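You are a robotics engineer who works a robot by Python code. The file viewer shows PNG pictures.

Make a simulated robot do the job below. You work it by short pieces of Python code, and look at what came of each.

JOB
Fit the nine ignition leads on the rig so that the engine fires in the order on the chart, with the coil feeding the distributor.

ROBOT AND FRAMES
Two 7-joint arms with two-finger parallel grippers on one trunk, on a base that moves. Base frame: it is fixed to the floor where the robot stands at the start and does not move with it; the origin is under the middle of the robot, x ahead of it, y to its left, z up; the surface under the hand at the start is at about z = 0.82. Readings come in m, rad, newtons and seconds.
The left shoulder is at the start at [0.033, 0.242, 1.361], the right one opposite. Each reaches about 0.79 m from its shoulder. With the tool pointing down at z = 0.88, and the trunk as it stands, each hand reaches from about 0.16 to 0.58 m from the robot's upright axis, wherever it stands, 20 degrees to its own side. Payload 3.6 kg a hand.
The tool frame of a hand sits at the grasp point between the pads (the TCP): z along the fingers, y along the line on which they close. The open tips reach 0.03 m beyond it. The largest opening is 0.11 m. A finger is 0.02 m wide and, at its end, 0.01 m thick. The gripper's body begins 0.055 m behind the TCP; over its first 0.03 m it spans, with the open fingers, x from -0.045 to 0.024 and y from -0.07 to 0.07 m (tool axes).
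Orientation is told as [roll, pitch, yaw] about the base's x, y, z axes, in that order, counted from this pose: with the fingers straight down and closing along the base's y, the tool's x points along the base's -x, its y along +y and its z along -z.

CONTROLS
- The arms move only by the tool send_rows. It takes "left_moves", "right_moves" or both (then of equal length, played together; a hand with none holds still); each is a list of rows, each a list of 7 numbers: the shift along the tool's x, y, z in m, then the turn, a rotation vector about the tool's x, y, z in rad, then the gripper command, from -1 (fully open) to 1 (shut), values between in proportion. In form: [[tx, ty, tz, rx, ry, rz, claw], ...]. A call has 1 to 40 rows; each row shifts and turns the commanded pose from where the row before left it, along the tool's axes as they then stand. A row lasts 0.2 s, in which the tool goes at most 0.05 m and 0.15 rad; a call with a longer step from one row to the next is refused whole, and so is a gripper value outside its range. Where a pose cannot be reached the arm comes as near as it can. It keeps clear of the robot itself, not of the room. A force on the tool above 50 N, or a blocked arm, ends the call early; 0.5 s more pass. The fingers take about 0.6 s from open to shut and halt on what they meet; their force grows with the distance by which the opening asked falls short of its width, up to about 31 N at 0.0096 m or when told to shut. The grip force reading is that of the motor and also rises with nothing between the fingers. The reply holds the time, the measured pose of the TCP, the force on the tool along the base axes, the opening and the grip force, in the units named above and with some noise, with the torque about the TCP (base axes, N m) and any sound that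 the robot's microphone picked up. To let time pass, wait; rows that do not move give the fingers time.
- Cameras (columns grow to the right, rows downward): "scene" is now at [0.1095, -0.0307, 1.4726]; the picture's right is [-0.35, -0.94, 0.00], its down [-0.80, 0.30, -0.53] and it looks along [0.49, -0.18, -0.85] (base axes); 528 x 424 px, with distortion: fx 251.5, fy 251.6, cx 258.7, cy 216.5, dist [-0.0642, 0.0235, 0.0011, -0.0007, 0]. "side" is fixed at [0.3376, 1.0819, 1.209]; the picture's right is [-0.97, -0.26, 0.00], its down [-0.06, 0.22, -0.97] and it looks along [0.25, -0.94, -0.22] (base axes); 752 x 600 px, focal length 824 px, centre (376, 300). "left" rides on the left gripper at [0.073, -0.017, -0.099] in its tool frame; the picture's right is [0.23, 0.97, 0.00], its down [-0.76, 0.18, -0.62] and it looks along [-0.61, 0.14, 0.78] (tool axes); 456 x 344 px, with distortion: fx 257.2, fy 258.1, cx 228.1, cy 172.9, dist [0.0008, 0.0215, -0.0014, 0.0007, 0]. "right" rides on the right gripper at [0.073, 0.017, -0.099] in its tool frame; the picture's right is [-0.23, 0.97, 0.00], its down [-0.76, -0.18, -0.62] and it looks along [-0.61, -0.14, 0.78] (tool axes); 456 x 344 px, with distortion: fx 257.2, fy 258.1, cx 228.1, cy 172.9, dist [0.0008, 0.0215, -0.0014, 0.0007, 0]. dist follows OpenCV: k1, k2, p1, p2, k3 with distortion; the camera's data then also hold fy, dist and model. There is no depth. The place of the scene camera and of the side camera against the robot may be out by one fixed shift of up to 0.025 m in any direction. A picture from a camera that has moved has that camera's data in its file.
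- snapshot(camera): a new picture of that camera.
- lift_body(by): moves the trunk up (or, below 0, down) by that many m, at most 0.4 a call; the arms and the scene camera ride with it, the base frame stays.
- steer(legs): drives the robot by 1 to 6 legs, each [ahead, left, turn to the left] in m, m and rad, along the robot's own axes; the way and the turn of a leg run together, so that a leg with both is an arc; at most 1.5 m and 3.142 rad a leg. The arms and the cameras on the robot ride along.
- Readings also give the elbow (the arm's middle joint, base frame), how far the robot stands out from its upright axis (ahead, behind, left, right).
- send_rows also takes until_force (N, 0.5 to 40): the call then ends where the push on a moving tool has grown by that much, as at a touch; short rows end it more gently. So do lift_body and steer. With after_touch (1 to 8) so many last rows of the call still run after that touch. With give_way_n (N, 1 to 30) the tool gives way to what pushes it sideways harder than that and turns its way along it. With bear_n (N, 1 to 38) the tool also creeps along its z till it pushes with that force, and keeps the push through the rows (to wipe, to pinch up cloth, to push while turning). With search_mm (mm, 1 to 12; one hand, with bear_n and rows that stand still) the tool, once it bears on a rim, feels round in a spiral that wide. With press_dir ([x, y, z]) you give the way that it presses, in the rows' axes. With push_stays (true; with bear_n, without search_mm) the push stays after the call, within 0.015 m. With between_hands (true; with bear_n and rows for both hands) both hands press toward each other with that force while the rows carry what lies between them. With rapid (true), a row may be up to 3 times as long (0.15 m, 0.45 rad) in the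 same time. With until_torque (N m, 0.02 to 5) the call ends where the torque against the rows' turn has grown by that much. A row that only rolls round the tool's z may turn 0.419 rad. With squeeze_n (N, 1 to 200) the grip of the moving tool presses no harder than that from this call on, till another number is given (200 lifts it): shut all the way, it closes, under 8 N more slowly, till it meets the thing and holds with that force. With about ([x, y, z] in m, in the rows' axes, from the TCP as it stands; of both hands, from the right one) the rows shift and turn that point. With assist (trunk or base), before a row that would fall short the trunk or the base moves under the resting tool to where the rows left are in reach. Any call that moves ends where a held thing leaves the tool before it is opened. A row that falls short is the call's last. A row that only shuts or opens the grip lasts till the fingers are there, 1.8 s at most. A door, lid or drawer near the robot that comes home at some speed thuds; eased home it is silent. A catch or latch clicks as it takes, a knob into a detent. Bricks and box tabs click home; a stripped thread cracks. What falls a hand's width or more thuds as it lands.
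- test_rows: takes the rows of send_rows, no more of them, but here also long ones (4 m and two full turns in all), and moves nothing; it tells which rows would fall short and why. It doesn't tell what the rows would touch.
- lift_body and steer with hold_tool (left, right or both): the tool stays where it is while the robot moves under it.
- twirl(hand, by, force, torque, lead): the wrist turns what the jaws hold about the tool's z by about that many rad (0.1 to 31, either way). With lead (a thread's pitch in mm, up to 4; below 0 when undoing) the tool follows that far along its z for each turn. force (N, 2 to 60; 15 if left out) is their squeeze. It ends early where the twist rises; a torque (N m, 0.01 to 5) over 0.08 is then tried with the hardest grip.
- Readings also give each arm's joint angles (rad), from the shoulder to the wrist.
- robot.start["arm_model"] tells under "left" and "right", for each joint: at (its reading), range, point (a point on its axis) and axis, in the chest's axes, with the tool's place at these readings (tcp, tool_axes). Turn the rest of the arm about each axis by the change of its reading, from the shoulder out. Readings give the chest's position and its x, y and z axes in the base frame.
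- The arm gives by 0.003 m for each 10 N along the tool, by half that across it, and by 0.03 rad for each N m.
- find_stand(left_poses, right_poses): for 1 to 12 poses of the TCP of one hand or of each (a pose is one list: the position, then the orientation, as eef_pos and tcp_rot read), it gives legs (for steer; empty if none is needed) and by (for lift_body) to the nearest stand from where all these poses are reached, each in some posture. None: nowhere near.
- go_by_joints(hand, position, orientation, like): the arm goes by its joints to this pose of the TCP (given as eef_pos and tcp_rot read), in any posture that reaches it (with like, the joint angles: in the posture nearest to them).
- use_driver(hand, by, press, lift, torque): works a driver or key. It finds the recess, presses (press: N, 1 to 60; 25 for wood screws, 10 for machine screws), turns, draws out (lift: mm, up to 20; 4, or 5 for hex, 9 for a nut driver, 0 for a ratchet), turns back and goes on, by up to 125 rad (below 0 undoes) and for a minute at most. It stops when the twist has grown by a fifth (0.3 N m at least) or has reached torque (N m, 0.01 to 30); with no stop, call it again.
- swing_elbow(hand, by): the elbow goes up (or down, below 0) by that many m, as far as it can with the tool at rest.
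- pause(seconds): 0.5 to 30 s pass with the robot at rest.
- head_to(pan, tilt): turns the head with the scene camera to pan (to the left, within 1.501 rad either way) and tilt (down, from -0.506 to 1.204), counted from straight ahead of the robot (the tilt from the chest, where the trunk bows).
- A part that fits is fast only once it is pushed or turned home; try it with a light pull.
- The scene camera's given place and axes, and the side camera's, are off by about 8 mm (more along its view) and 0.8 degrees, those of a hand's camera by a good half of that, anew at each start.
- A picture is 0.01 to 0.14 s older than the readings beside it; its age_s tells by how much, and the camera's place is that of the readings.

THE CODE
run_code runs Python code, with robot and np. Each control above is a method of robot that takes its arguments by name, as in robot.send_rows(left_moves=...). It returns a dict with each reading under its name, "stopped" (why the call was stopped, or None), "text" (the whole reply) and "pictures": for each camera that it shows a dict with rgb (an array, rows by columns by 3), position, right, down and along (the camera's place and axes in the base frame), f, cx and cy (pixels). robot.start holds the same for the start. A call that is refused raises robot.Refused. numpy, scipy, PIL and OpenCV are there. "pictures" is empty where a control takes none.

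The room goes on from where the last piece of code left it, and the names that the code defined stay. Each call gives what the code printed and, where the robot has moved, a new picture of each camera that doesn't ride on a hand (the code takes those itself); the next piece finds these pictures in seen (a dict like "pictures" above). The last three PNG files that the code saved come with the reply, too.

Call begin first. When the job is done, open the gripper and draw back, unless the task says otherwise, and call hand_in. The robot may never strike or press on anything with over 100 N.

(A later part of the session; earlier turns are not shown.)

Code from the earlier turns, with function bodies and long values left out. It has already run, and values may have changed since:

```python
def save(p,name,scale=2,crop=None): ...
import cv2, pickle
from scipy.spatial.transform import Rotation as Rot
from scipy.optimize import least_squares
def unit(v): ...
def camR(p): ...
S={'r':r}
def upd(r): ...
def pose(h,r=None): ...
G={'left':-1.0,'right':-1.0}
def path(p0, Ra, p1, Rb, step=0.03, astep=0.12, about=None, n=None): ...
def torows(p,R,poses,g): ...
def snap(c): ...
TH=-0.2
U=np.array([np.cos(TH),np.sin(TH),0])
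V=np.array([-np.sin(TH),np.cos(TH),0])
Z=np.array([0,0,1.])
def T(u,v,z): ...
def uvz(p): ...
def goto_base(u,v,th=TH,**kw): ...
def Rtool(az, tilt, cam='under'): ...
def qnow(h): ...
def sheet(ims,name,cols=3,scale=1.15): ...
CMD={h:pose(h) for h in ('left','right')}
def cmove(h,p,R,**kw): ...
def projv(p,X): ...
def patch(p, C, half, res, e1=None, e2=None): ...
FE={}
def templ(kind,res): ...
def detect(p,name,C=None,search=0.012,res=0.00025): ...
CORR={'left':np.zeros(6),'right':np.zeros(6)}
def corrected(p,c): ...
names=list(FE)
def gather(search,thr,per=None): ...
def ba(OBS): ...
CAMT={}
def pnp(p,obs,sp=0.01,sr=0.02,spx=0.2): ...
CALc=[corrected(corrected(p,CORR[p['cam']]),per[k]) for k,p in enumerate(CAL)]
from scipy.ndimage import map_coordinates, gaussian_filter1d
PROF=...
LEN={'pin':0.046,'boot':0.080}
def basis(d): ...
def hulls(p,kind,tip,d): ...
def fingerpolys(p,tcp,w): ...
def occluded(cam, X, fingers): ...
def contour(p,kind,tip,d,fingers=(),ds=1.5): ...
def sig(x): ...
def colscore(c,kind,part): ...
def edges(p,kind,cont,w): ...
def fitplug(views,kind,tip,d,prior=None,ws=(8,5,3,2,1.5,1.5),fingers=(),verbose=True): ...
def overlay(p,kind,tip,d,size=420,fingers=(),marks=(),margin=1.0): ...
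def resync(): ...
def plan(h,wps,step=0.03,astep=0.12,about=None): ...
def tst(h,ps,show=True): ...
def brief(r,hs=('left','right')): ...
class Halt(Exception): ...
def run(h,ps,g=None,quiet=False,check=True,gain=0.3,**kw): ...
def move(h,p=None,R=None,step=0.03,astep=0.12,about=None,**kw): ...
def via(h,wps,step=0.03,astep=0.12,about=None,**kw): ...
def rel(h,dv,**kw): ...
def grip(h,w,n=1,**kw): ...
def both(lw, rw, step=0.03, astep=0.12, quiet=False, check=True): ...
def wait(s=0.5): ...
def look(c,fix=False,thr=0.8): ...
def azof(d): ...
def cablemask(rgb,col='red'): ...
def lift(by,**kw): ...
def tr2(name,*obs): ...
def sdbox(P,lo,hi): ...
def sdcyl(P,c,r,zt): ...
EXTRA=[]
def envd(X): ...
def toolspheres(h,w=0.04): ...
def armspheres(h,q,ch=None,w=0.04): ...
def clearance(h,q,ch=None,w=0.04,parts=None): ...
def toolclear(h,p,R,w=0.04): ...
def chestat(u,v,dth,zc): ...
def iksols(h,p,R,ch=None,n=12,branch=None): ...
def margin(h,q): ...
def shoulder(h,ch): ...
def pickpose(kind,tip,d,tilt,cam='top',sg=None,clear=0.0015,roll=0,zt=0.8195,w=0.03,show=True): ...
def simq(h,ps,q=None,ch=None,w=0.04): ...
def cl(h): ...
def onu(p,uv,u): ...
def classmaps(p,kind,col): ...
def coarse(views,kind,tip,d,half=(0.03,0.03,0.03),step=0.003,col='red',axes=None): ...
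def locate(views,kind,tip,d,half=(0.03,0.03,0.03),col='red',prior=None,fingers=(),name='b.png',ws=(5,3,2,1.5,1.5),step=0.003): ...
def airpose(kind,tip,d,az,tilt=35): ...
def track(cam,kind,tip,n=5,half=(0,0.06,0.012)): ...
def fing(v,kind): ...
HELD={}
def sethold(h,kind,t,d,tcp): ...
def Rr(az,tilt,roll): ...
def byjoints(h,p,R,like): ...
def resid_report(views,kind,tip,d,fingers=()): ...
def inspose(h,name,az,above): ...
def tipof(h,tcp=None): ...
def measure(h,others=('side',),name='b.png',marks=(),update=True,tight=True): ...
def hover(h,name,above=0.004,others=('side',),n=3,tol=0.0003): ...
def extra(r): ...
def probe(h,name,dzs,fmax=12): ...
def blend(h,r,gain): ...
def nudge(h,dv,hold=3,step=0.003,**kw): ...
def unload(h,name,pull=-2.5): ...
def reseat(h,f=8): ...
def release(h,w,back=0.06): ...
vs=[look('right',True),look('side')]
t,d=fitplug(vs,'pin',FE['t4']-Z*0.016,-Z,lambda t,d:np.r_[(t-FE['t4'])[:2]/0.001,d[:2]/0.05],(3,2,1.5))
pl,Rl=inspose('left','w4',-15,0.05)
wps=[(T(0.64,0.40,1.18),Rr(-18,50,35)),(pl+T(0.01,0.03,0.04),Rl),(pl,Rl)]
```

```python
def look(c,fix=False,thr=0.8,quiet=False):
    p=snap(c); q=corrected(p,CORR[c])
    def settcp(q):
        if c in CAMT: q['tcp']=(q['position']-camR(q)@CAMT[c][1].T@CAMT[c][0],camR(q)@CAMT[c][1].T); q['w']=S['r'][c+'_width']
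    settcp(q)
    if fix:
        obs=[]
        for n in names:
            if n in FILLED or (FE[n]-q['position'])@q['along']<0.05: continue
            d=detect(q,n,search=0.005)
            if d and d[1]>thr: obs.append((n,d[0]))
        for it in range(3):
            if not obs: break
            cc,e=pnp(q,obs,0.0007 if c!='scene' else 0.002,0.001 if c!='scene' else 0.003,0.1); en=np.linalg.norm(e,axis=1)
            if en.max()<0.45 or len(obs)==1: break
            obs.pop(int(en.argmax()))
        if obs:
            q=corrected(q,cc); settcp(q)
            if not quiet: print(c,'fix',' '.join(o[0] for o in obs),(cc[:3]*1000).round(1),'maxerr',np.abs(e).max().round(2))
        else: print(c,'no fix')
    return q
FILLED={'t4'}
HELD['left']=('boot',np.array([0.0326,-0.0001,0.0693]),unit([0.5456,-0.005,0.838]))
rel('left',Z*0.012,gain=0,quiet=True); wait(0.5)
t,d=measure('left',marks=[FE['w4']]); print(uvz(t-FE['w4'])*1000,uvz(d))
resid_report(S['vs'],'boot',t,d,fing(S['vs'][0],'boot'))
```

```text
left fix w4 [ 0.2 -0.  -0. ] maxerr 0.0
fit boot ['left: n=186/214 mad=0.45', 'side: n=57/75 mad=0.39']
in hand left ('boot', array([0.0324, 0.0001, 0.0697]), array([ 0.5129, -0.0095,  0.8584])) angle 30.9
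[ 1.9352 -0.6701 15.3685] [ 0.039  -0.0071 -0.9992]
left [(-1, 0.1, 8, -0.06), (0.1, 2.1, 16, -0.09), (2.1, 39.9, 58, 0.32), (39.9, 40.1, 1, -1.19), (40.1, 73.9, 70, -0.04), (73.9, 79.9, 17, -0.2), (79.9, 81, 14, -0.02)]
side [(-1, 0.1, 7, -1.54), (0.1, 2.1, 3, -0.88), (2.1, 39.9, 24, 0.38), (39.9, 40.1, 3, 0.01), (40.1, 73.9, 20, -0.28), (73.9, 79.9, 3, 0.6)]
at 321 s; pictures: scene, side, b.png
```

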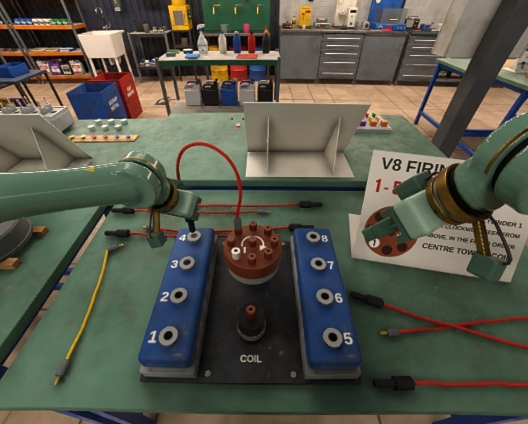

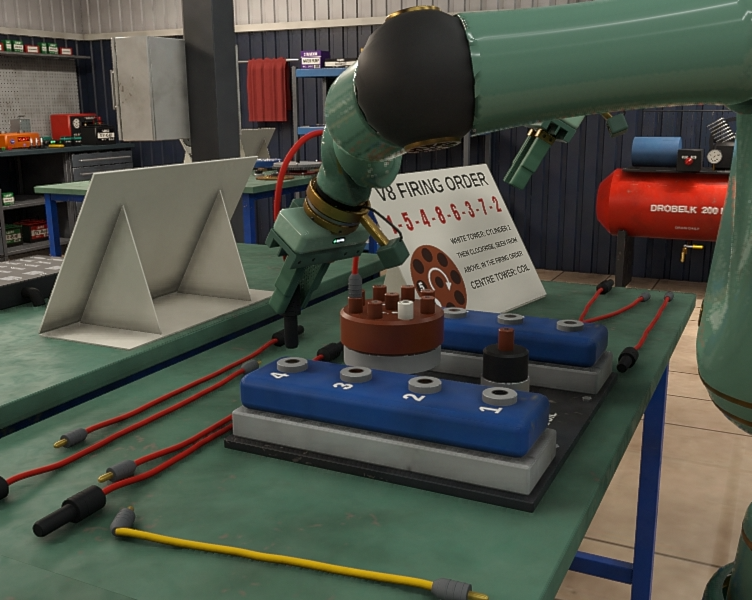

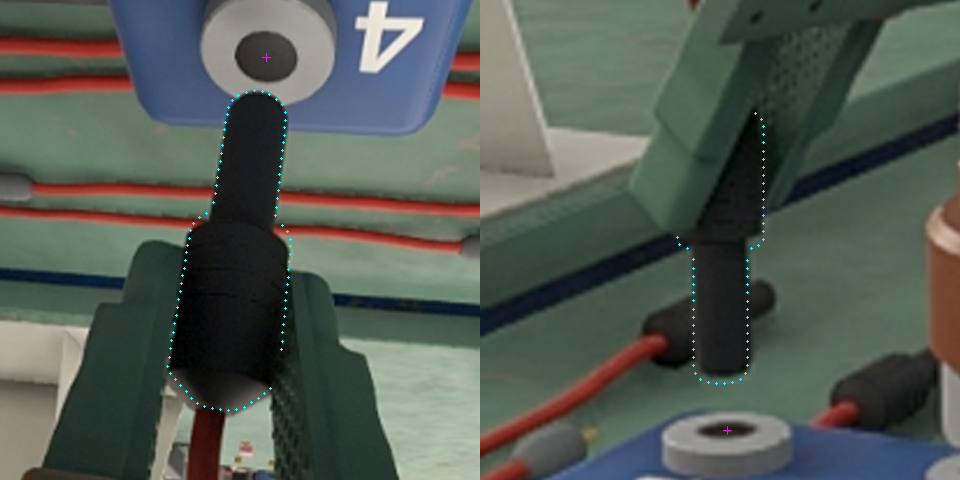

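```python
VSnow=S['vs']
v=VSnow[0]; tcp=v['tcp']
nrm=tcp[1][:,1]
im1,_=patch(CALc[21],T(0.727,0.02,0.831),0.055,0.00015)
tA,dA=fitplug([CALc[15],CALc[16],CALc[11]],'boot',T(0.499,-0.079,0.831),T(0.37,0.93,0)); print(uvz(tA),uvz(dA))
def axpatch(p,t,d,L=0.08,res=0.0001):
    c=t-d*L/2; n=unit(np.cross(d,c-p['position'])); a=np.arange(-0.01,L+0.015,res); b=np.arange(-0.018,0.018,res)
    X=t-a[None,:,None]*d+b[:,None,None]*n; m=projv(p,X).astype('f4'); im=cv2.remap(p['rgb'],m[...,0],m[...,1],cv2.INTER_CUBIC); im=(255*(im/255.)**0.6).astype('u1')
    for s in range(0,int(L*1000)+11,10): x=int((s/1000+0.01)/res); cv2.line(im,(x,0),(x,20),(255,255,0),1); cv2.line(im,(x,170),(x,190),(255,255,0),1)
    print('view angle',np.degrees(np.arccos(d@unit(p['position']-c))).round(0)); return im
tF,dF=fitplug([CALc[21],CALc[7]],'boot',T(0.727,-0.0187,0.8304),-V); print(uvz(tF),uvz(dF))
save(np.vstack([axpatch(CALc[21],tF,dF),axpatch(CALc[15],tA,dA),axpatch(VSnow[1],t,d),axpatch(VSnow[0],t,d)]),'a.png',1)
```

```text
fit boot ['right: n=97/100 mad=0.23', 'right: n=68/78 mad=0.24', 'right: n=66/81 mad=0.16']
[ 0.4964 -0.0756  0.8346] [0.3514 0.935  0.0473]
fit boot ['right: n=102/105 mad=0.23', 'left: n=62/75 mad=0.19']
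[ 0.727  -0.0185  0.8307] [ 0.0009 -0.9999 -0.0129]
view angle 111.0
view angle 77.0
view angle 106.0
view angle 123.0
at 321 s; pictures: a.png
```

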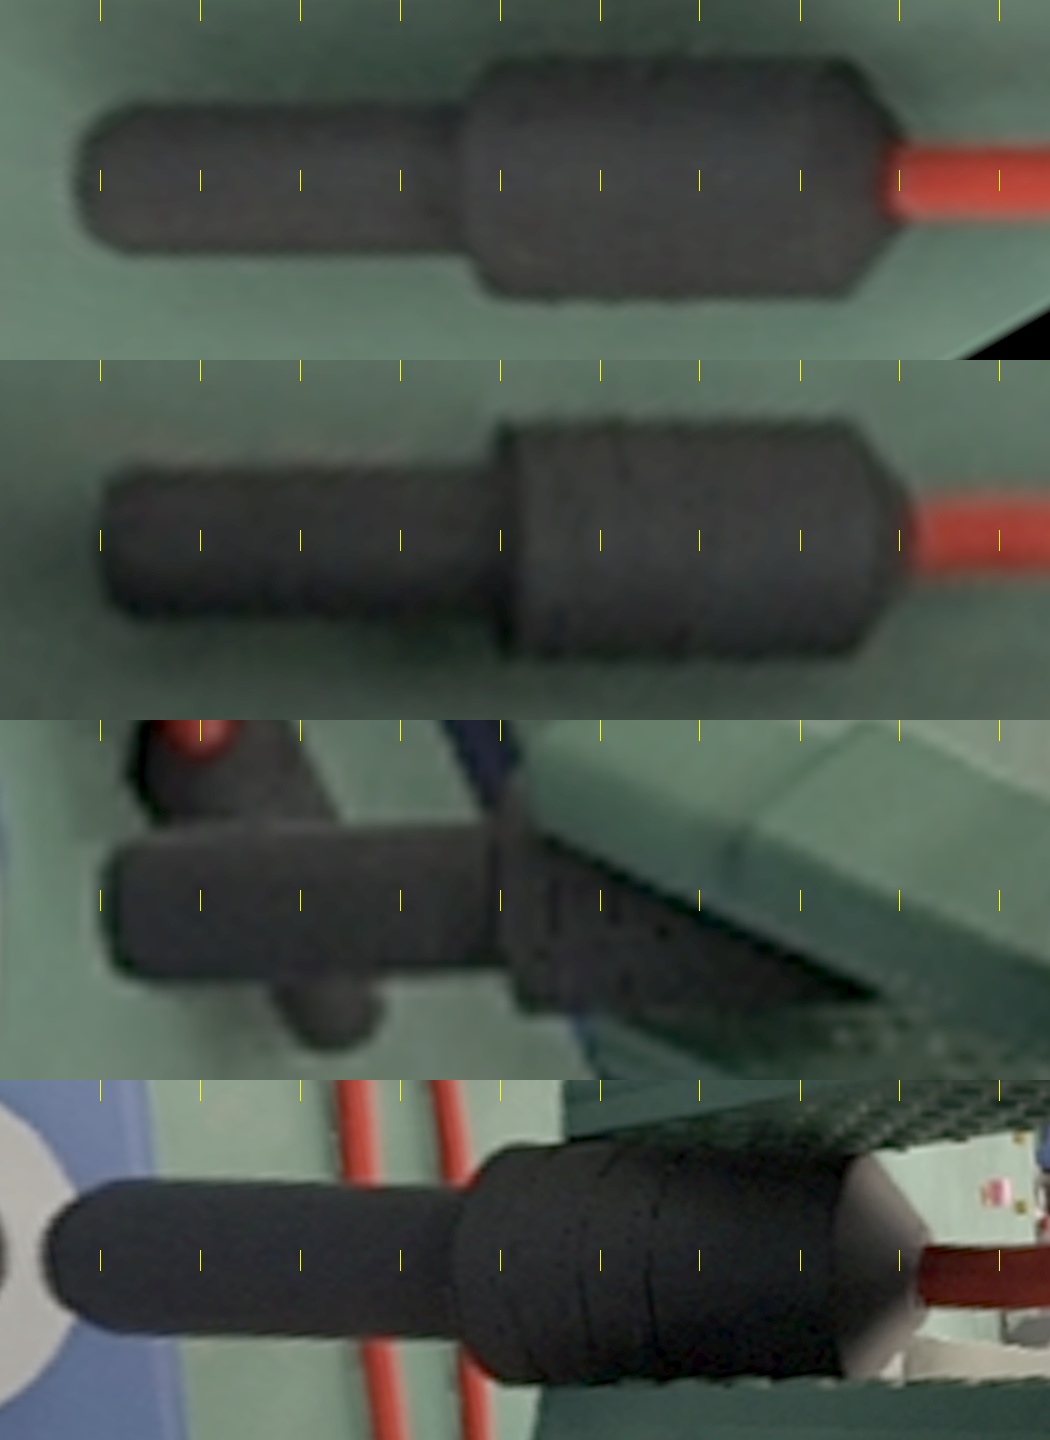

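```python
PROF['boot']=[np.array([(0,6),(1.6,7.55),(40,7.55)])/1000,np.array([(40,12),(74.3,12),(80.3,5.5)])/1000]
def fitplug(views,kind,tip,d,prior=None,ws=(8,5,3,2,1.5,1.5),fingers=(),verbose=True,free=0.003):
    tip=np.array(tip,float); d=unit(d); cen=LEN[kind]/2; nv=len(views)
    rays=[unit(tip-d*cen*0.6-p['position']) for p in views]; dist=[np.linalg.norm(tip-p['position']) for p in views]
    wv=[min(1.0,0.25+dd/p['f']/0.0015) for dd,p in zip(dist,views)]; off=np.zeros(nv)
    def sh(i,o): q=dict(views[i]); q['position']=views[i]['position']+rays[i]*o; return q
    for p in views:
        if 'f32' not in p: p['f32']=p['rgb'].astype('f4')
    for w in ws:
        data=[]
        for i,p in enumerate(views):
            q=sh(i,off[i]); own=[(t+rays[i]*off[i],R,ww) if 'tcp' in p and np.linalg.norm(t-p['tcp'][0])<1e-6 else (t,R,ww) for t,R,ww in fingers]
            cont=contour(q,kind,tip,d,own)
            if len(cont[0])<3: continue
            E,wt=edges(q,kind,cont,w*max(1,0.0008/(dist[i]/p['f']))**0.5); data.append((i,cont[0],cont[2],E,wt))
        a,b=basis(d); c0=tip-d*cen
        def tr(x):
            Rr=Rot.from_rotvec(a*x[3]+b*x[4]).as_matrix(); return Rr,c0+x[:3]
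        def res(x):
            Rr,c=tr(x); out=[((projv(views[i],(X-c0)@Rr.T+c-rays[i]*x[5+i])-E)*N).sum(1)*wt*wv[i]/max(0.35,w/4) for i,X,N,E,wt in data]
            out.append(x[:3]/0.02); out.append(x[3:5]/0.5); out.append(x[5:]/free)
            if prior: out.append(prior(c+Rr@d*cen,Rr@d))
            return np.concatenate(out)
        s=least_squares(res,np.r_[np.zeros(5),off],loss='soft_l1' if w>3 else 'cauchy',f_scale=1.5,x_scale=[.001]*3+[.03]*2+[.001]*nv,max_nfev=15); Rr,c=tr(s.x); d=unit(Rr@d); tip=c+d*cen; off=s.x[5:]
    for i,p in enumerate(views): p['off']=rays[i]*off[i]
    if verbose:
        print('fit',kind,[f"{views[i].get('cam')}: n={int((wt>0.3).sum())}/{len(wt)} mad={np.median(np.abs(((projv(sh(i,off[i]),X)-E)*N).sum(1))[wt>0.3]) if (wt>0.3).any() else -1:.2f} off={off[i]*1000:.1f}" for i,X,N,E,wt in data])
    return tip,d
def measure(h,others=('side',),name='b.png',marks=(),update=True,vs=None):
    kind=HELD[h][0]; vs=vs or [look(h,True)]+[look(c,c!='side') for c in others]; tcp=vs[0]['tcp']; t0,d0=tipof(h,tcp); fg=fing(vs[0],kind)
    def prior(t,d):
        return np.r_[(d@tcp[1][:,1])/0.006,(t-t0)/0.003,(d-d0)/0.03]
    t,d=fitplug(vs,kind,t0,d0,prior,(4,2.5,1.5,1.5),fg)
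    if update: sethold(h,kind,t,d,tcp)
    if name: sheet([overlay(dict(q,position=q['position']+q['off']),kind,t,d,480,fg,marks,1.1) for q in vs],name,len(vs),1)
    S['vs']=vs; return t,d
t,d=measure('left',marks=[FE['w4']],vs=VSnow); print(uvz(t-FE['w4'])*1000,uvz(d))
```

```text
fit boot ['left: n=173/183 mad=0.68 off=-4.2', 'side: n=60/74 mad=0.43 off=-2.0']
in hand left ('boot', array([0.0334, 0.0002, 0.0679]), array([ 0.5552, -0.0046,  0.8317])) angle 33.7
[ 0.1122 -0.1381 16.3135] [-0.0082  0.0104 -0.9999]
at 321 s; pictures: b.png
```

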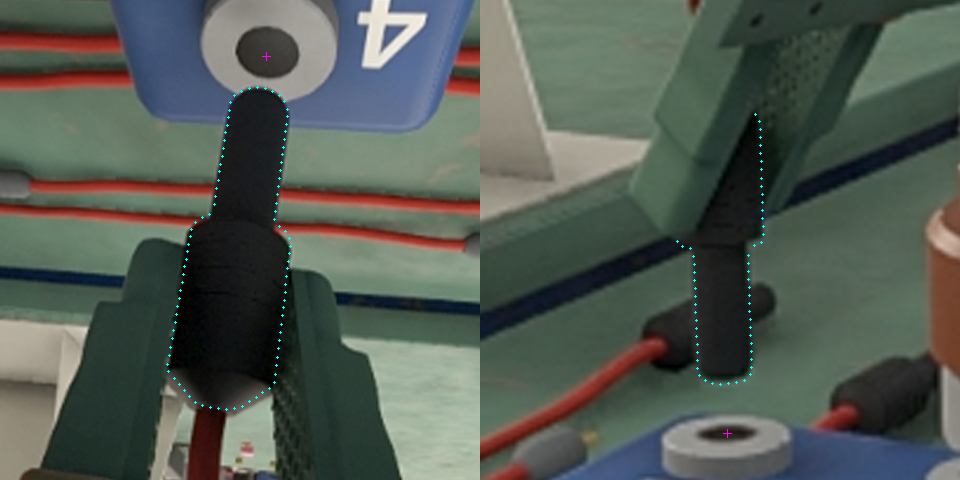

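```python
def ringfit(p,C,r0,w=0.003):
    a=np.linspace(0,2*np.pi,72,endpoint=False); rr=np.arange(r0-w,r0+w,0.00005)
    X=C+(np.cos(a)[:,None,None]*U+np.sin(a)[:,None,None]*V)*rr[None,:,None]; m=projv(p,X).astype('f4')
    c=cv2.remap(p['rgb'].astype('f4'),m[...,0],m[...,1],cv2.INTER_CUBIC); g=np.linalg.norm(np.gradient(gaussian_filter1d(c,3,axis=1),axis=1),axis=2)
    r=rr[g.argmax(1)]; f=lambda x: (x[0]+x[1]*np.cos(a)+x[2]*np.sin(a)-r)/0.0002
    s=least_squares(f,[r0,0,0],loss='cauchy'); return (s.x*1000).round(2)
for k,n in [(1,'w3'),(1,'w8'),(10,'w1'),(10,'w3'),(10,'w4'),(15,'w6'),(12,'w4')]: print(k,CALc[k]['cam'],n,ringfit(CALc[k],FE[n],0.0083),ringfit(CALc[k],FE[n],0.018))
print('now',ringfit(VSnow[0],FE['w4'],0.0083),ringfit(VSnow[0],FE['w4'],0.018),np.linalg.norm(VSnow[0]['position']-FE['w4']))
print('side',ringfit(VSnow[1],FE['w4'],0.0083),ringfit(VSnow[1],FE['w3'],0.0083))
print(VSnow[0]['age_s'],VSnow[1]['age_s'])
ts,ds=fitplug([VSnow[1]],'boot',t+Z*0.002,d,lambda a,b:np.r_[((a-t)@V)/0.0003,(b@V)/0.003],(3,2,1.5),fing(VSnow[0],'boot')); print('side only',uvz(ts-FE['w4'])*1000,uvz(ds))
tl,dl=fitplug([VSnow[0]],'boot',t,d,None,(3,2,1.5),fing(VSnow[0],'boot'),free=0.00001); print('left only',uvz(tl-FE['w4'])*1000,uvz(dl))
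sheet([overlay(VSnow[0],'boot',ts,ds,480),overlay(VSnow[1],'boot',ts,ds,480),overlay(VSnow[0],'boot',tl,dl,480),overlay(VSnow[1],'boot',tl,dl,480)],'a.png',2,1.3)
```

```text
1 left w3 [ 8.26 -0.04 -0.2 ] [17.82 -0.01 -0.73]
1 left w8 [ 8.33 -0.24  0.02] [17.75 -0.52  0.58]
10 left w1 [ 8.27  0.4  -0.19] [17.87  0.97  0.43]
10 left w3 [ 8.27 -0.04 -0.1 ] [17.82 -0.03  0.52]
10 left w4 [ 8.24 -0.12 -0.03] [17.8  -0.45  0.5 ]
15 right w6 [8.27 0.09 0.17] [17.73 -0.01  0.44]
12 right w4 [ 8.26 -0.04 -0.19] [17.84 -0.47 -0.61]
now [8.32 0.29 0.07] [17.77 -0.71  0.26] 0.17883061945255055
side [8.26 0.03 0.07] [ 8.16  0.11 -0.58]
0.05 0.041
fit boot ['side: n=57/74 mad=0.19 off=3.3']
side only [ 0.125  -0.1116 17.4486] [-0.008   0.0002 -1.    ]
fit boot ['left: n=164/183 mad=0.61 off=0.0']
left only [ 2.2413 -0.6203 15.0897] [ 0.0172  0.0005 -0.9999]
at 321 s; pictures: a.png
```

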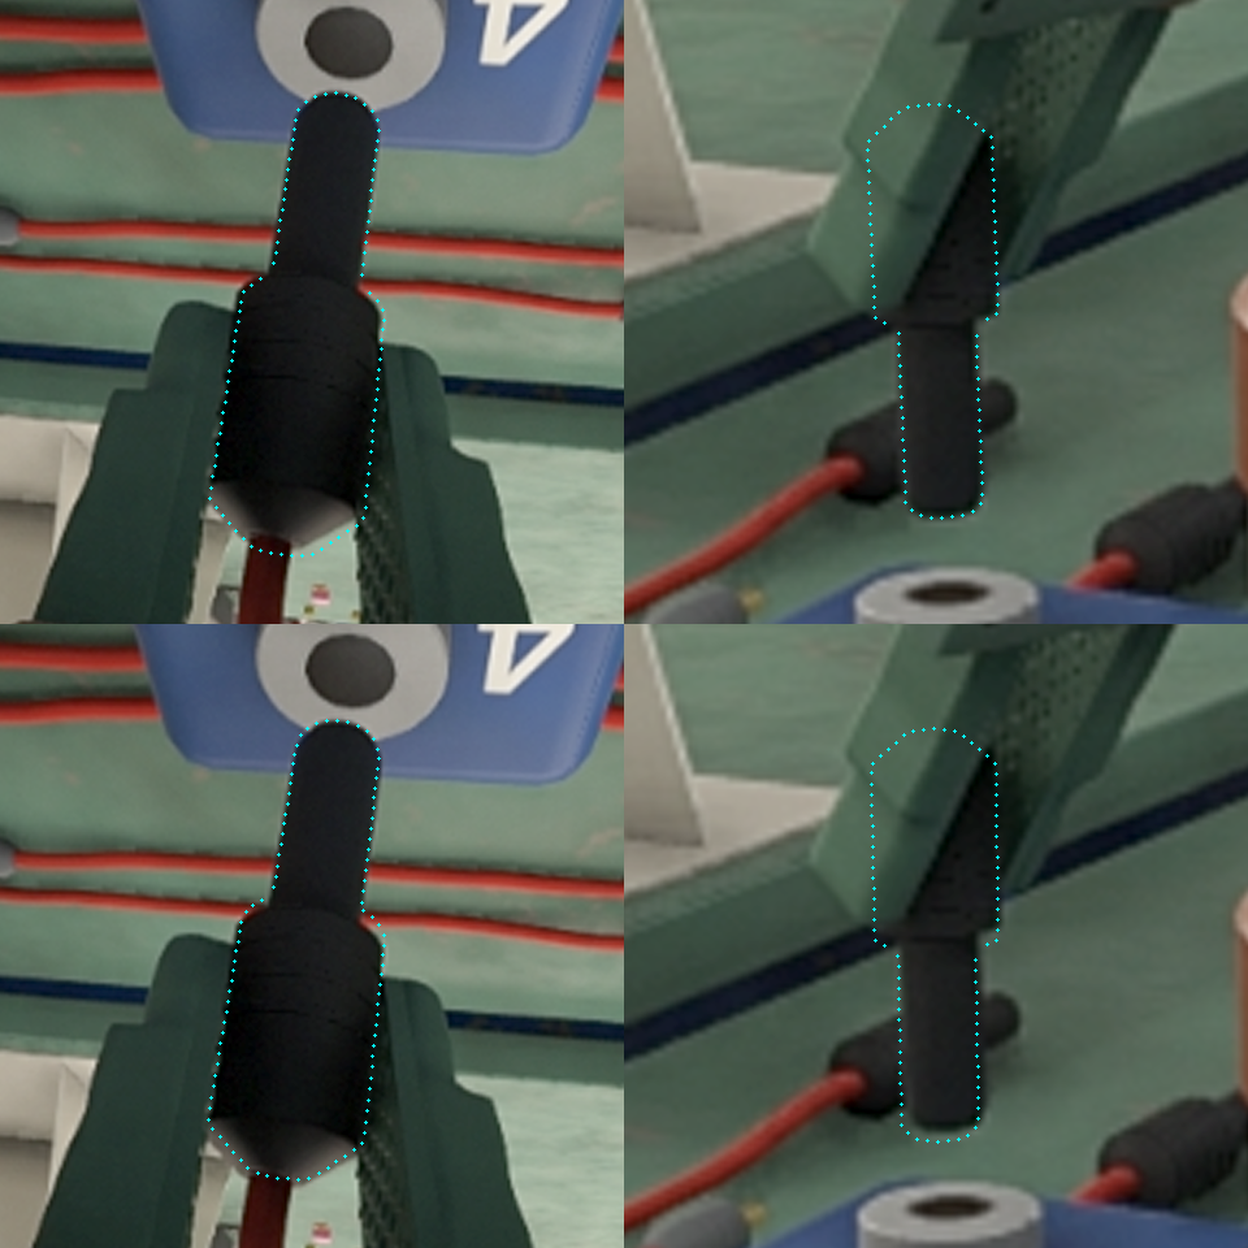

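```python
def setboot(x):
    r1,ch,L1,r2,L2,L3,r3=x
    PROF['boot']=[np.array([(0,r1-ch),(ch,r1),(L1,r1)])/1000,np.array([(L1,r2),(L2,r2),(L3,r3)])/1000]
sets=[([VSnow[0],VSnow[1]],ts,ds,fing(VSnow[0],'boot')),([CALc[21],CALc[7]],tF,dF,()),([CALc[15],CALc[16]],tA,dA,())]
x=np.array([7.5,1.5,40,12,73.5,79.5,4.5])
for it in range(3):
    setboot(x); EE=[]
    for vs_,t_,d_,fg in sets:
        EE.append([])
        for q in vs_:
            cont=contour(q,'boot',t_,d_,fg); E,wt=edges(q,'boot',cont,2.5); EE[-1].append((E[wt>0.3],cont[3][wt>0.3]))
    def f(y):
        setboot(y[:7]); out=[]
        for j,(vs_,t_,d_,fg) in enumerate(sets):
            z=y[7+5*j:12+5*j]; a,b=basis(d_); dd=unit(d_+a*z[3]*0.02+b*z[4]*0.02); tt=t_+z[:3]/1000
            for q,(E,K) in zip(vs_,EE[j]):
                H=[h_[0].astype('f4') for h_ in hulls(q,'boot',tt,dd)]
                out+=[cv2.pointPolygonTest(H[k],(float(e[0]),float(e[1])),True)/0.3 for e,k in zip(E,K)]
        return np.array(out)
    y0=np.r_[x,np.zeros(15)]+1e-9
    s=least_squares(lambda y:f(y-100),y0+100,loss='cauchy',diff_step=5e-4,max_nfev=20); y=s.x-100; x=y[:7]
    for j,(vs_,t_,d_,fg) in enumerate(sets):
        z=y[7+5*j:12+5*j]; a,b=basis(d_); sets[j]=(vs_,t_+z[:3]/1000,unit(d_+a*z[3]*0.02+b*z[4]*0.02),fg)
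    print(x.round(2),np.median(np.abs(f(np.r_[x,np.zeros(15)])))*0.3,uvz(sets[0][1]-FE['w4'])*1000,uvz(sets[0][2]))
setboot(x); BOOTX=x
t,d=measure('left',marks=[FE['w4']],vs=VSnow); print(uvz(t-FE['w4'])*1000,uvz(d))
```

```text
[ 7.83  1.94 40.24 12.32 73.87 78.17  7.17] 0.12205916387852124 [-0.0097 -0.037  17.0098] [-0.028   0.0203 -0.9994]
[ 7.83  1.97 40.3  12.36 73.61 77.24  8.26] 0.12467458474803089 [-0.0093 -0.0287 17.0059] [-0.0277  0.0208 -0.9994]
[ 7.83  1.97 40.29 12.36 73.74 77.09  8.4 ] 0.12114762714755384 [-0.0159 -0.0112 17.0143] [-0.0279  0.0217 -0.9994]
fit boot ['left: n=169/183 mad=0.32 off=-2.0', 'side: n=59/75 mad=0.18 off=-1.6']
in hand left ('boot', array([0.0334, 0.0002, 0.0672]), array([ 0.5769, -0.0017,  0.8168])) angle 35.2
[-0.2267 -0.027  16.9195] [-0.0328  0.0199 -0.9993]
at 321 s; pictures: b.png
```

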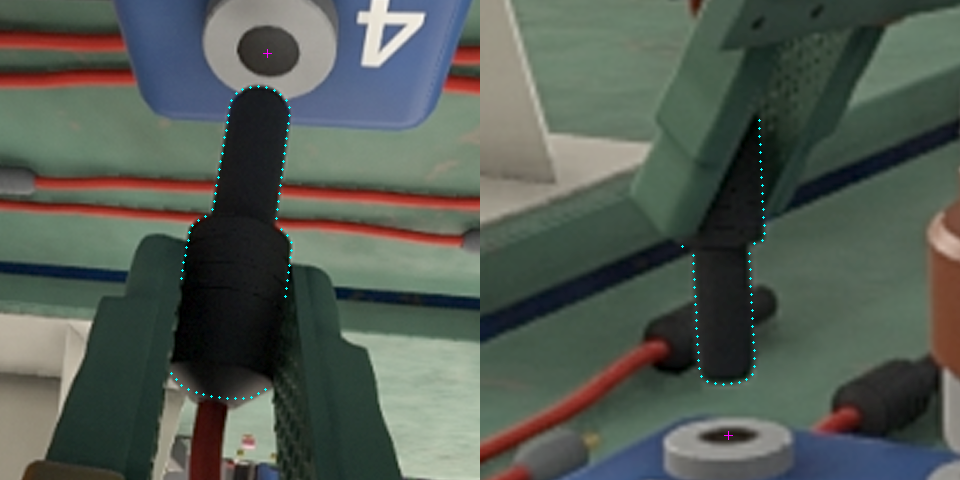

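```python
setboot([7.75,1.9,40.2,12.25,73.8,79.8,4.3])
t,d=measure('left',marks=[FE['w4']],vs=VSnow,name=None); print(uvz(t-FE['w4'])*1000,uvz(d))
def probe(h,name,dzs,fmax=12):
    heard=False
    for dz in dzs:
        r,F=nudge(h,-Z*dz,2,until_force=fmax)
        t,d=tipof(h,pose(h)); print('tip-hole mm',(uvz(t-FE[name])*1000).round(1),'F',F.round(1),'M',uvz(r[h+'_wrist_torque']).round(2),r['stopped'],extra(r))
        if r['stopped'] or F[2]>fmax: break
    return r
r=probe('left','w4',[0.014,0.005,0.005,0.006,0.006,0.005,0.005,0.004,0.004])
vs=[look('left',True),look('side')]; t,d=tipof('left',vs[0]['tcp']); sheet([overlay(q,'boot',t,d,480) for q in vs],'b.png',2,1)
```

```text
fit boot ['left: n=179/181 mad=0.52 off=-3.8', 'side: n=58/73 mad=0.22 off=-2.5']
in hand left ('boot', array([0.0337, 0.0002, 0.0673]), array([ 0.5767, -0.0017,  0.8169])) angle 35.2
[-0.3792  0.0001 16.694 ] [-0.0327  0.0198 -0.9993]
tip-hole mm [0.2 0.7 1.5] F [ 0.3 -0.1 -1. ] M [-0.01 -0.    0.02] None 
tip-hole mm [-0.3  1.  -0.9] F [ 0.8  0.2 -0.9] M [-0.05  0.04  0.  ] None 
tip-hole mm [-0.3 -1.1 -8. ] F [1.4 0.9 0. ] M [-0.02  0.04 -0.04] None 
tip-hole mm [ -0.   -0.1 -12.1] F [-0.5 -0.1  0.6] M [ 0.01  0.09 -0.01] None 
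tip-hole mm [ -0.3   0.5 -15.2] F [-1.2  0.4  6.9] M [-0.02  0.01  0.05] None 
tip-hole mm [ -2.2  -0.5 -19.3] F [-1.9  0.6  6.2] M [ 0.01 -0.01  0.01] None 
tip-hole mm [ -1.   -0.9 -22.1] F [-3.1  1.1 11.9] M [-0.07 -0.11  0.02] None 
tip-hole mm [ -0.1  -0.3 -23.1] F [-5.8  2.5 17.5] M [-0.06 -0.04  0.05] None 
left no fix
at 330 s; pictures: scene, side, b.png
```

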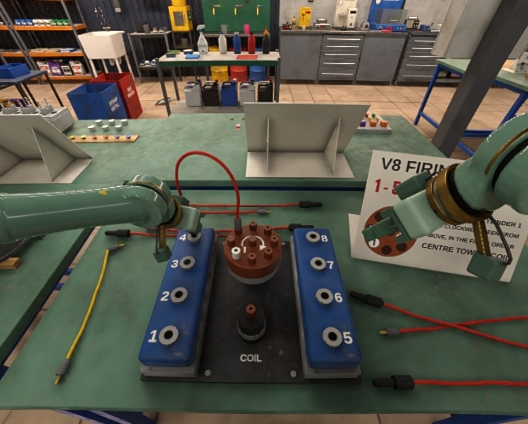

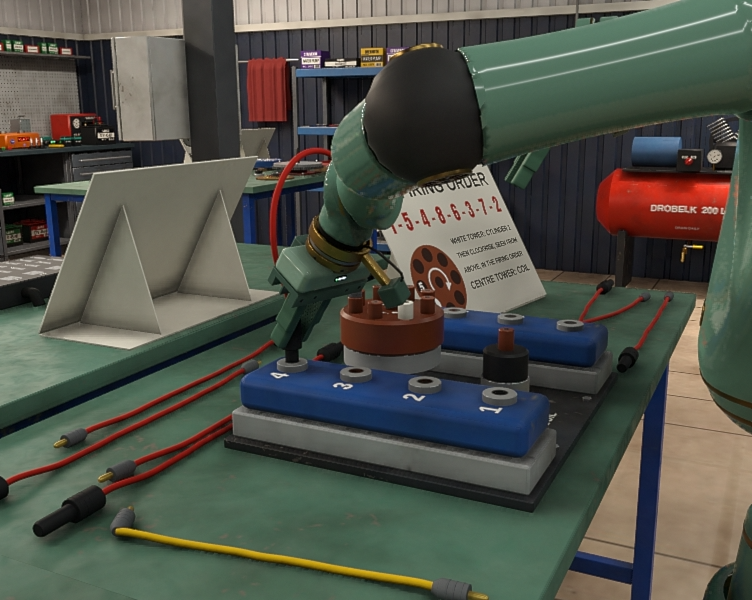

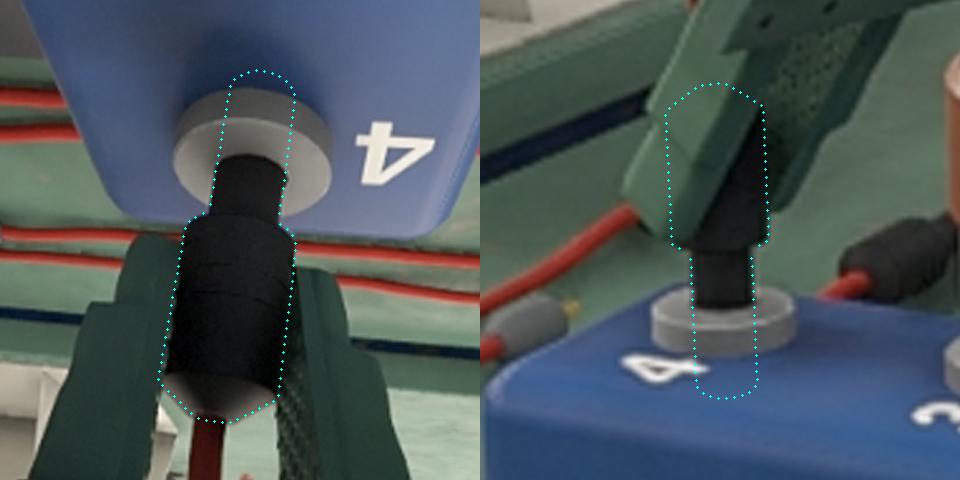

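```python
def pushin(h,name,full,fmax=24,dz=0.003,n=20,lat=0.00022,stop_on_snap=False):
    F=uvz(S['r'][h+'_contact_force']); snapd=False; hist=[]
    for i in range(n):
        side=T(F[0],F[1],0); ns=np.linalg.norm(side); dv=side*lat if ns>1.8 else np.zeros(3)
        if np.linalg.norm(dv)>0.0015: dv*=0.0015/np.linalg.norm(dv)
        down=0 if ns>5 else min(dz,max(0.001,(fmax+2-F[2])*0.0004))
        r,F=nudge(h,dv-Z*down,3); e=uvz(tipof(h,pose(h))[0]-FE[name])*1000; ex=extra(r); snapd|='snap' in ex or 'click' in ex
        print('  tip-hole',e.round(1),'F',F.round(1),'M',uvz(r[h+'_wrist_torque']).round(2),r['stopped'] or '',ex)
        if r['stopped'] or F[2]>fmax or (snapd and -e[2]>full*1000-1.5 and F[2]>14): break
    return snapd,F,e
print(pushin('left','w4',0.04,n=8))
vs=[look('left'),look('side')]; t,d=tipof('left',vs[0]['tcp']); sheet([overlay(q,'boot',t,d,480) for q in vs],'b.png',2,1)
```

```text
tip-hole [ -0.8   0.9 -24.3] F [-1.4  0.4 15.8] M [-0.12 -0.21  0.01]  
  tip-hole [  0.5  -0.4 -27.5] F [-3.1  0.8 14.8] M [-0.17 -0.17  0.  ]  
  tip-hole [ -0.3   0.2 -30.6] F [-0.5  0.3 14.2] M [-0.18 -0.24  0.  ]  
  tip-hole [ -0.5  -0.9 -34.8] F [-1.1 -0.8 14.5] M [-0.16 -0.25 -0.01]  
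  tip-hole [  0.2   0.  -36.2] F [-2.6  2.  16.1] M [-0.17 -0.2   0.  ]  
  tip-hole [  0.    0.2 -39.4] F [-0.9  0.8 16. ] M [-0.19 -0.31  0.04]  heard: snap
(True, array([-0.8847,  0.841 , 16.    ]), array([  0.0072,   0.2188, -39.3617]))
at 336 s; pictures: scene, side, b.png
```

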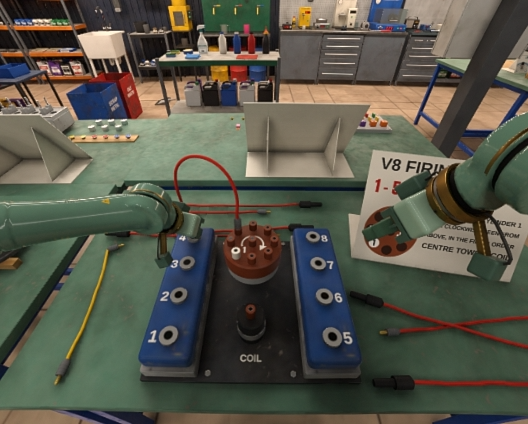

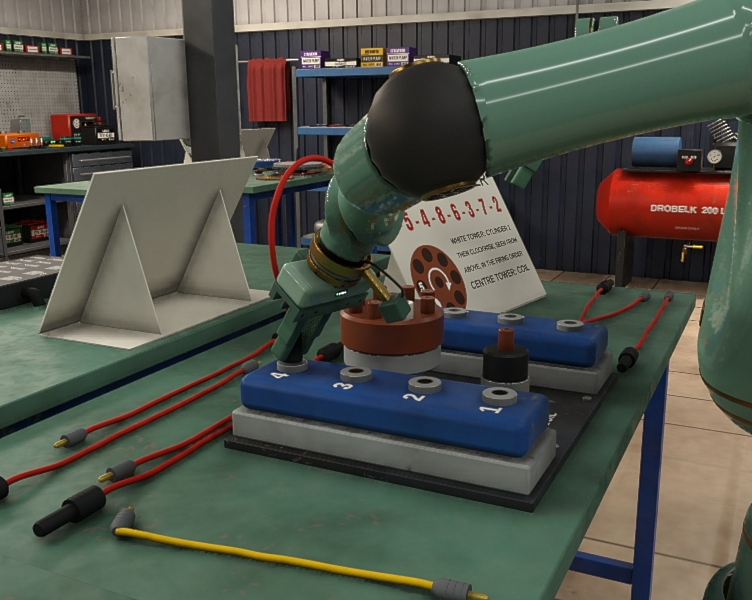

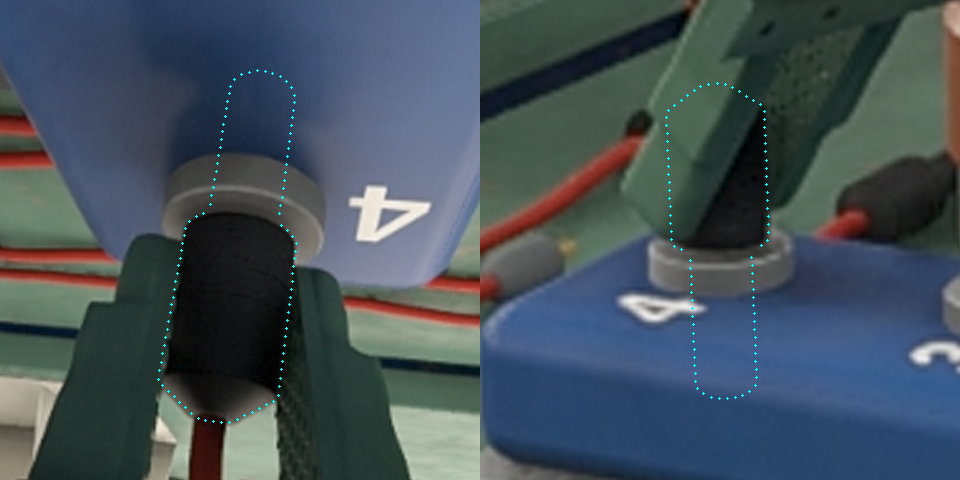

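```python
def bottom(h,name,f=21):
    for i in range(5):
        F=uvz(S['r'][h+'_contact_force'])
        if F[2]>f: break
        r,F=nudge(h,-Z*0.002,3); print('  press',round((tipof(h,pose(h))[0]-FE[name])[2]*1000,1),F.round(1),extra(r))
def seatcheck(h,name,kind,cams=('side',),fn='b.png'):
    wait(0.5); vs=[look(h,True)]+[look(c,c!='side') for c in cams]; full={'pin':0.016,'boot':0.04}[kind]
    t,d=fitplug(vs,kind,FE[name]-Z*full,-Z,lambda t,d:np.r_[(t-FE[name])[:2]/0.0007,d[:2]/0.03],(3,2,1.5),free=0.001); print('SEAT',name,uvz(t-FE[name])*1000,uvz(d))
    if fn: sheet([overlay(q,kind,FE[name]-Z*(full+0.0003),-Z,480) for q in vs],fn,len(vs),1)
bottom('left','w4'); unload('left','w4'); reseat('left'); release('left',0.04); FILLED.add('w4')
seatcheck('left','w4','boot')
move('left',T(0.45,0.45,1.10),Rtool(-15,30),quiet=True)
```

```text
press -40.2 [-1.8  1.1 18.9] 
  press -40.1 [-1.2  1.4 22.1] 
  up: depth -40.2 F [-2.1 -0.2 13.9] 
  up: depth -40.1 F [-0.4 -0.8  6.5] 
  up: depth -40.1 F [ 0.8 -0.8  1.9] 
  up: depth -40.1 F [ 1.4 -2.4  0.4] 
  up: depth -40.1 F [ 1.4 -3.1 -3.8] 
  reseat F [ 0.4 -1.4  8.9] 
  eased F [ 0.7 -1.7  4.4]
  opened F [ 1.  -1.1 -0.1] cmd-meas [-1.5 -1.3 -2.7] 
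L uvz=[0.5516 0.3397 0.998 ] F=[ 1.  -0.1 -0.4] M=[-0.01  0.02 -0.02] w=0.0402 gf=0.1 q=[ 1.47  0.84 -1.69  1.96  1.19 -1.25  1.42]
  t=350.8 stopped=None 
left no fix
fit boot ['left: n=74/146 mad=0.22 off=2.1', 'side: n=51/104 mad=0.24 off=-1.0']
SEAT w4 [  0.4323  -1.0331 -41.2905] [-0.0118  0.004  -0.9999]
at 353 s; pictures: scene, side, b.png
```

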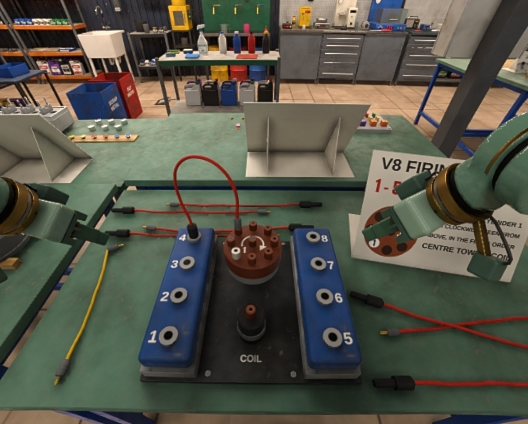

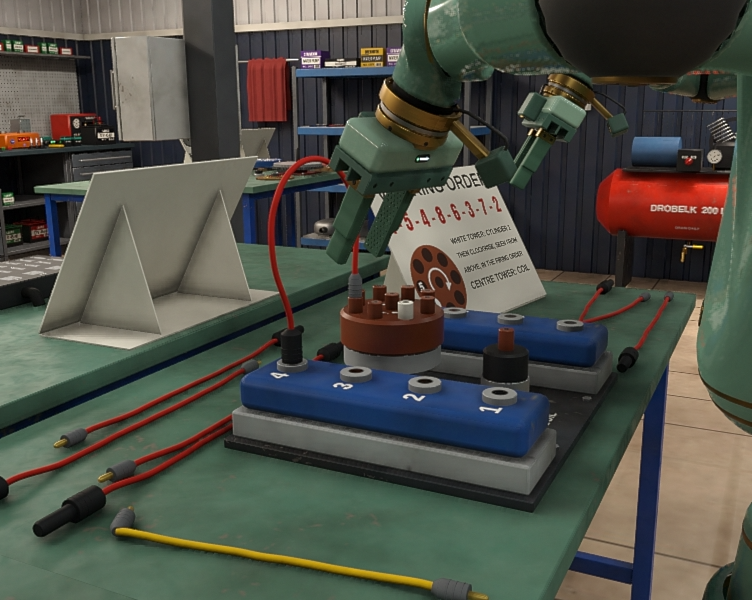

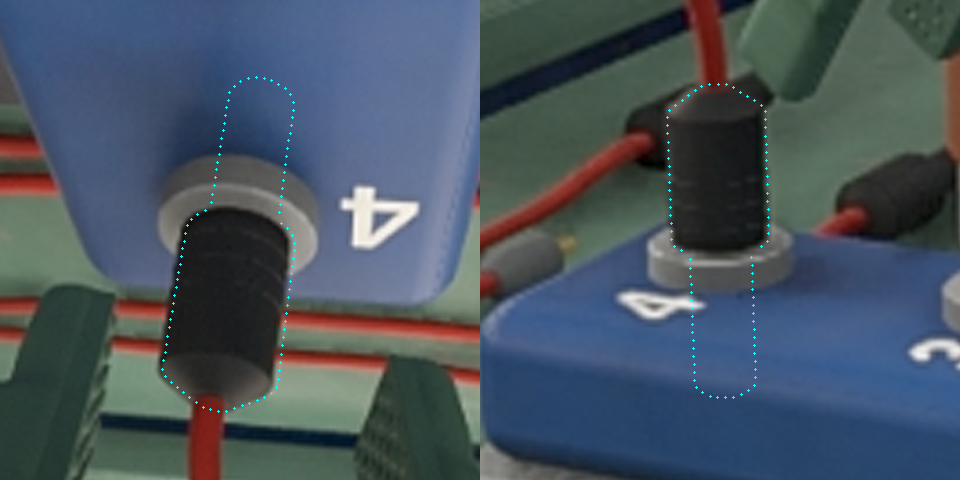

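```python
def flat(kind):
    zc={'pin':0.8277,'boot':0.8315}[kind]; cen=LEN[kind]*0.65
    return lambda t,d: np.r_[((t-d*cen)[2]-zc)/0.0007,d[2]/0.04]
EXTRA[:]=[('arch4a',np.array([0.62,0.335]),0.025,1.12),('arch4b',np.array([0.61,0.27]),0.04,1.16),('arch4c',np.array([0.595,0.21]),0.02,1.12)]
vs=[look('side'),look('scene',True)]
tF,dF=locate(vs,'pin',T(0.728,0.525,0.828),T(0.15,1,0),(0.012,0.012,0),prior=flat('pin'),step=0.002)
def standsearch(h,p,R,cands,branch=1):
    for ub,vb,dth,zc in cands:
        ch=chestat(ub,vb,dth,zc); dist=np.linalg.norm(shoulder(h,ch)-(p-0.19*R[:,2]))
        if dist>0.6: print((ub,vb,dth,zc),'far',round(dist,3)); continue
        ss=iksols(h,p,R,ch,6,branch)
        b=max([(min(clearance(h,q,ch,parts=('upper','fore','wrist'))[0],0.05)+0.1*min(margin(h,q),0.4),i) for i,q in enumerate(ss)],default=None)
        print((ub,vb,dth,zc),round(dist,3),None if b is None else (clearance(h,ss[b[1]],ch,parts=('upper','fore','wrist')),ss[b[1]].round(2)))
p,R=pickpose('pin',tF,dF,0); print(toolclear('left',p,R))
standsearch('left',p,R,[(0.10,0.22,-20,1.263),(0.10,0.22,-35,1.263),(0.10,0.22,-35,1.36)])
```

```text
scene fix t1 coil w1 w5 w2 w6 w3 w7 w8 [-0.1 -0.8 -1.1] maxerr 0.06
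coarse score 5.6 shift [-0.     0.002  0.   ]
fit pin ['side: n=66/74 mad=0.32 off=1.4', 'scene: n=22/24 mad=0.77 off=-0.2']
pin tip [0.7284 0.527  0.8279] dir [0.1421 0.9898 0.0042]
contact length 20.0 mm; mid [-0.0001 -0.      0.0232]
[(0.039, 'table'), (0.093, 'bankL')]
(0.1, 0.22, -20, 1.263) 0.545 ((0.111, 'arch4a', 'wrist'), array([ 0.96,  0.93, -1.13,  1.08,  1.71, -1.5 , -0.82]))
(0.1, 0.22, -35, 1.263) 0.507 ((0.111, 'arch4a', 'wrist'), array([ 0.32,  1.3 , -0.65,  1.34,  1.76, -1.32, -0.81]))
(0.1, 0.22, -35, 1.36) 0.566 ((0.111, 'arch4a', 'wrist'), array([ 0.5 ,  1.03, -0.93,  0.89,  1.71, -1.15, -1.05]))
at 353 s; pictures: b.png
```

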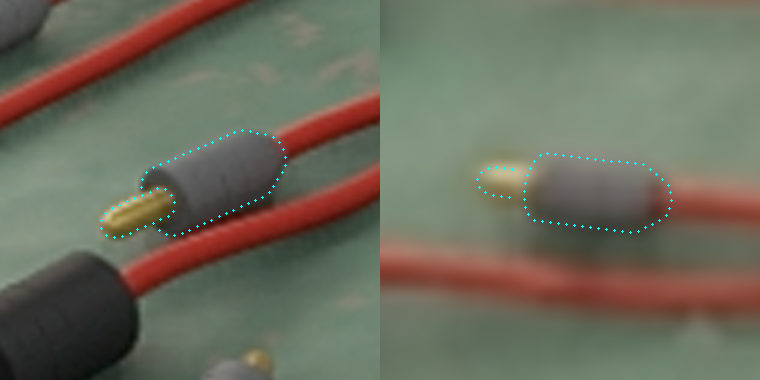

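```python
pF,RF=pickpose('pin',tF,dF,0,w=0.025)
grip('left',0.025,quiet=True)
both([(T(0.55,0.53,1.08),RF)],[(T(0.42,-0.12,1.12),Rtool(20,25))],quiet=True)
goto_base(0.10,0.22,TH+np.radians(-25),hold_tool='both'); resync(); brief(S['r'])
move('left',pF+Z*0.07); cl('left')
wait(); vs=[look('left'),look('side')]
tF,dF=locate(vs,'pin',tF,dF,None,prior=flat('pin')); save(vs[0],'a.png',2)
```

```text
contact length 20.0 mm; mid [-0.0001 -0.      0.0232]
base uv [0.1006 0.2182] h -0.633 stopped None chest [0.1327 0.2071 1.2602]
L uvz=[0.5499 0.5294 1.0791] F=[ 0.2 -0.3  0. ] M=[ 0.   -0.02 -0.01] w=0.0253 gf=0.1 q=[ 1.64  1.83 -1.51  2.22  2.24 -1.96 -0.25]
R uvz=[ 0.4191 -0.1201  1.1224] F=[-0.  -0.3  0.3] M=[-0.01  0.01 -0.02] w=0.03 gf=0.1 q=[ 1.58  1.   -1.35  2.21  1.92 -1.58  0.9 ]
  t=363.5 stopped=None 
L uvz=[0.7233 0.4989 0.9224] F=[-0.5  0.4 -0.1] M=[-0.    0.01 -0.03] w=0.0253 gf=0.1 q=[ 1.44  1.23 -1.75  1.37  1.97 -1.4  -0.73]
  t=365.8 stopped=None 
clear left (0.108, 'arch4a', 'hand') (0.111, 'arch4a', 'wrist') chest z 1.2597
fit pin ['left: n=107/113 mad=0.34 off=3.3', 'side: n=63/76 mad=0.23 off=28.4']
pin tip [0.7282 0.5269 0.828 ] dir [0.1025 0.9943 0.029 ]
at 366 s; pictures: scene, side, b.png, a.png
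```

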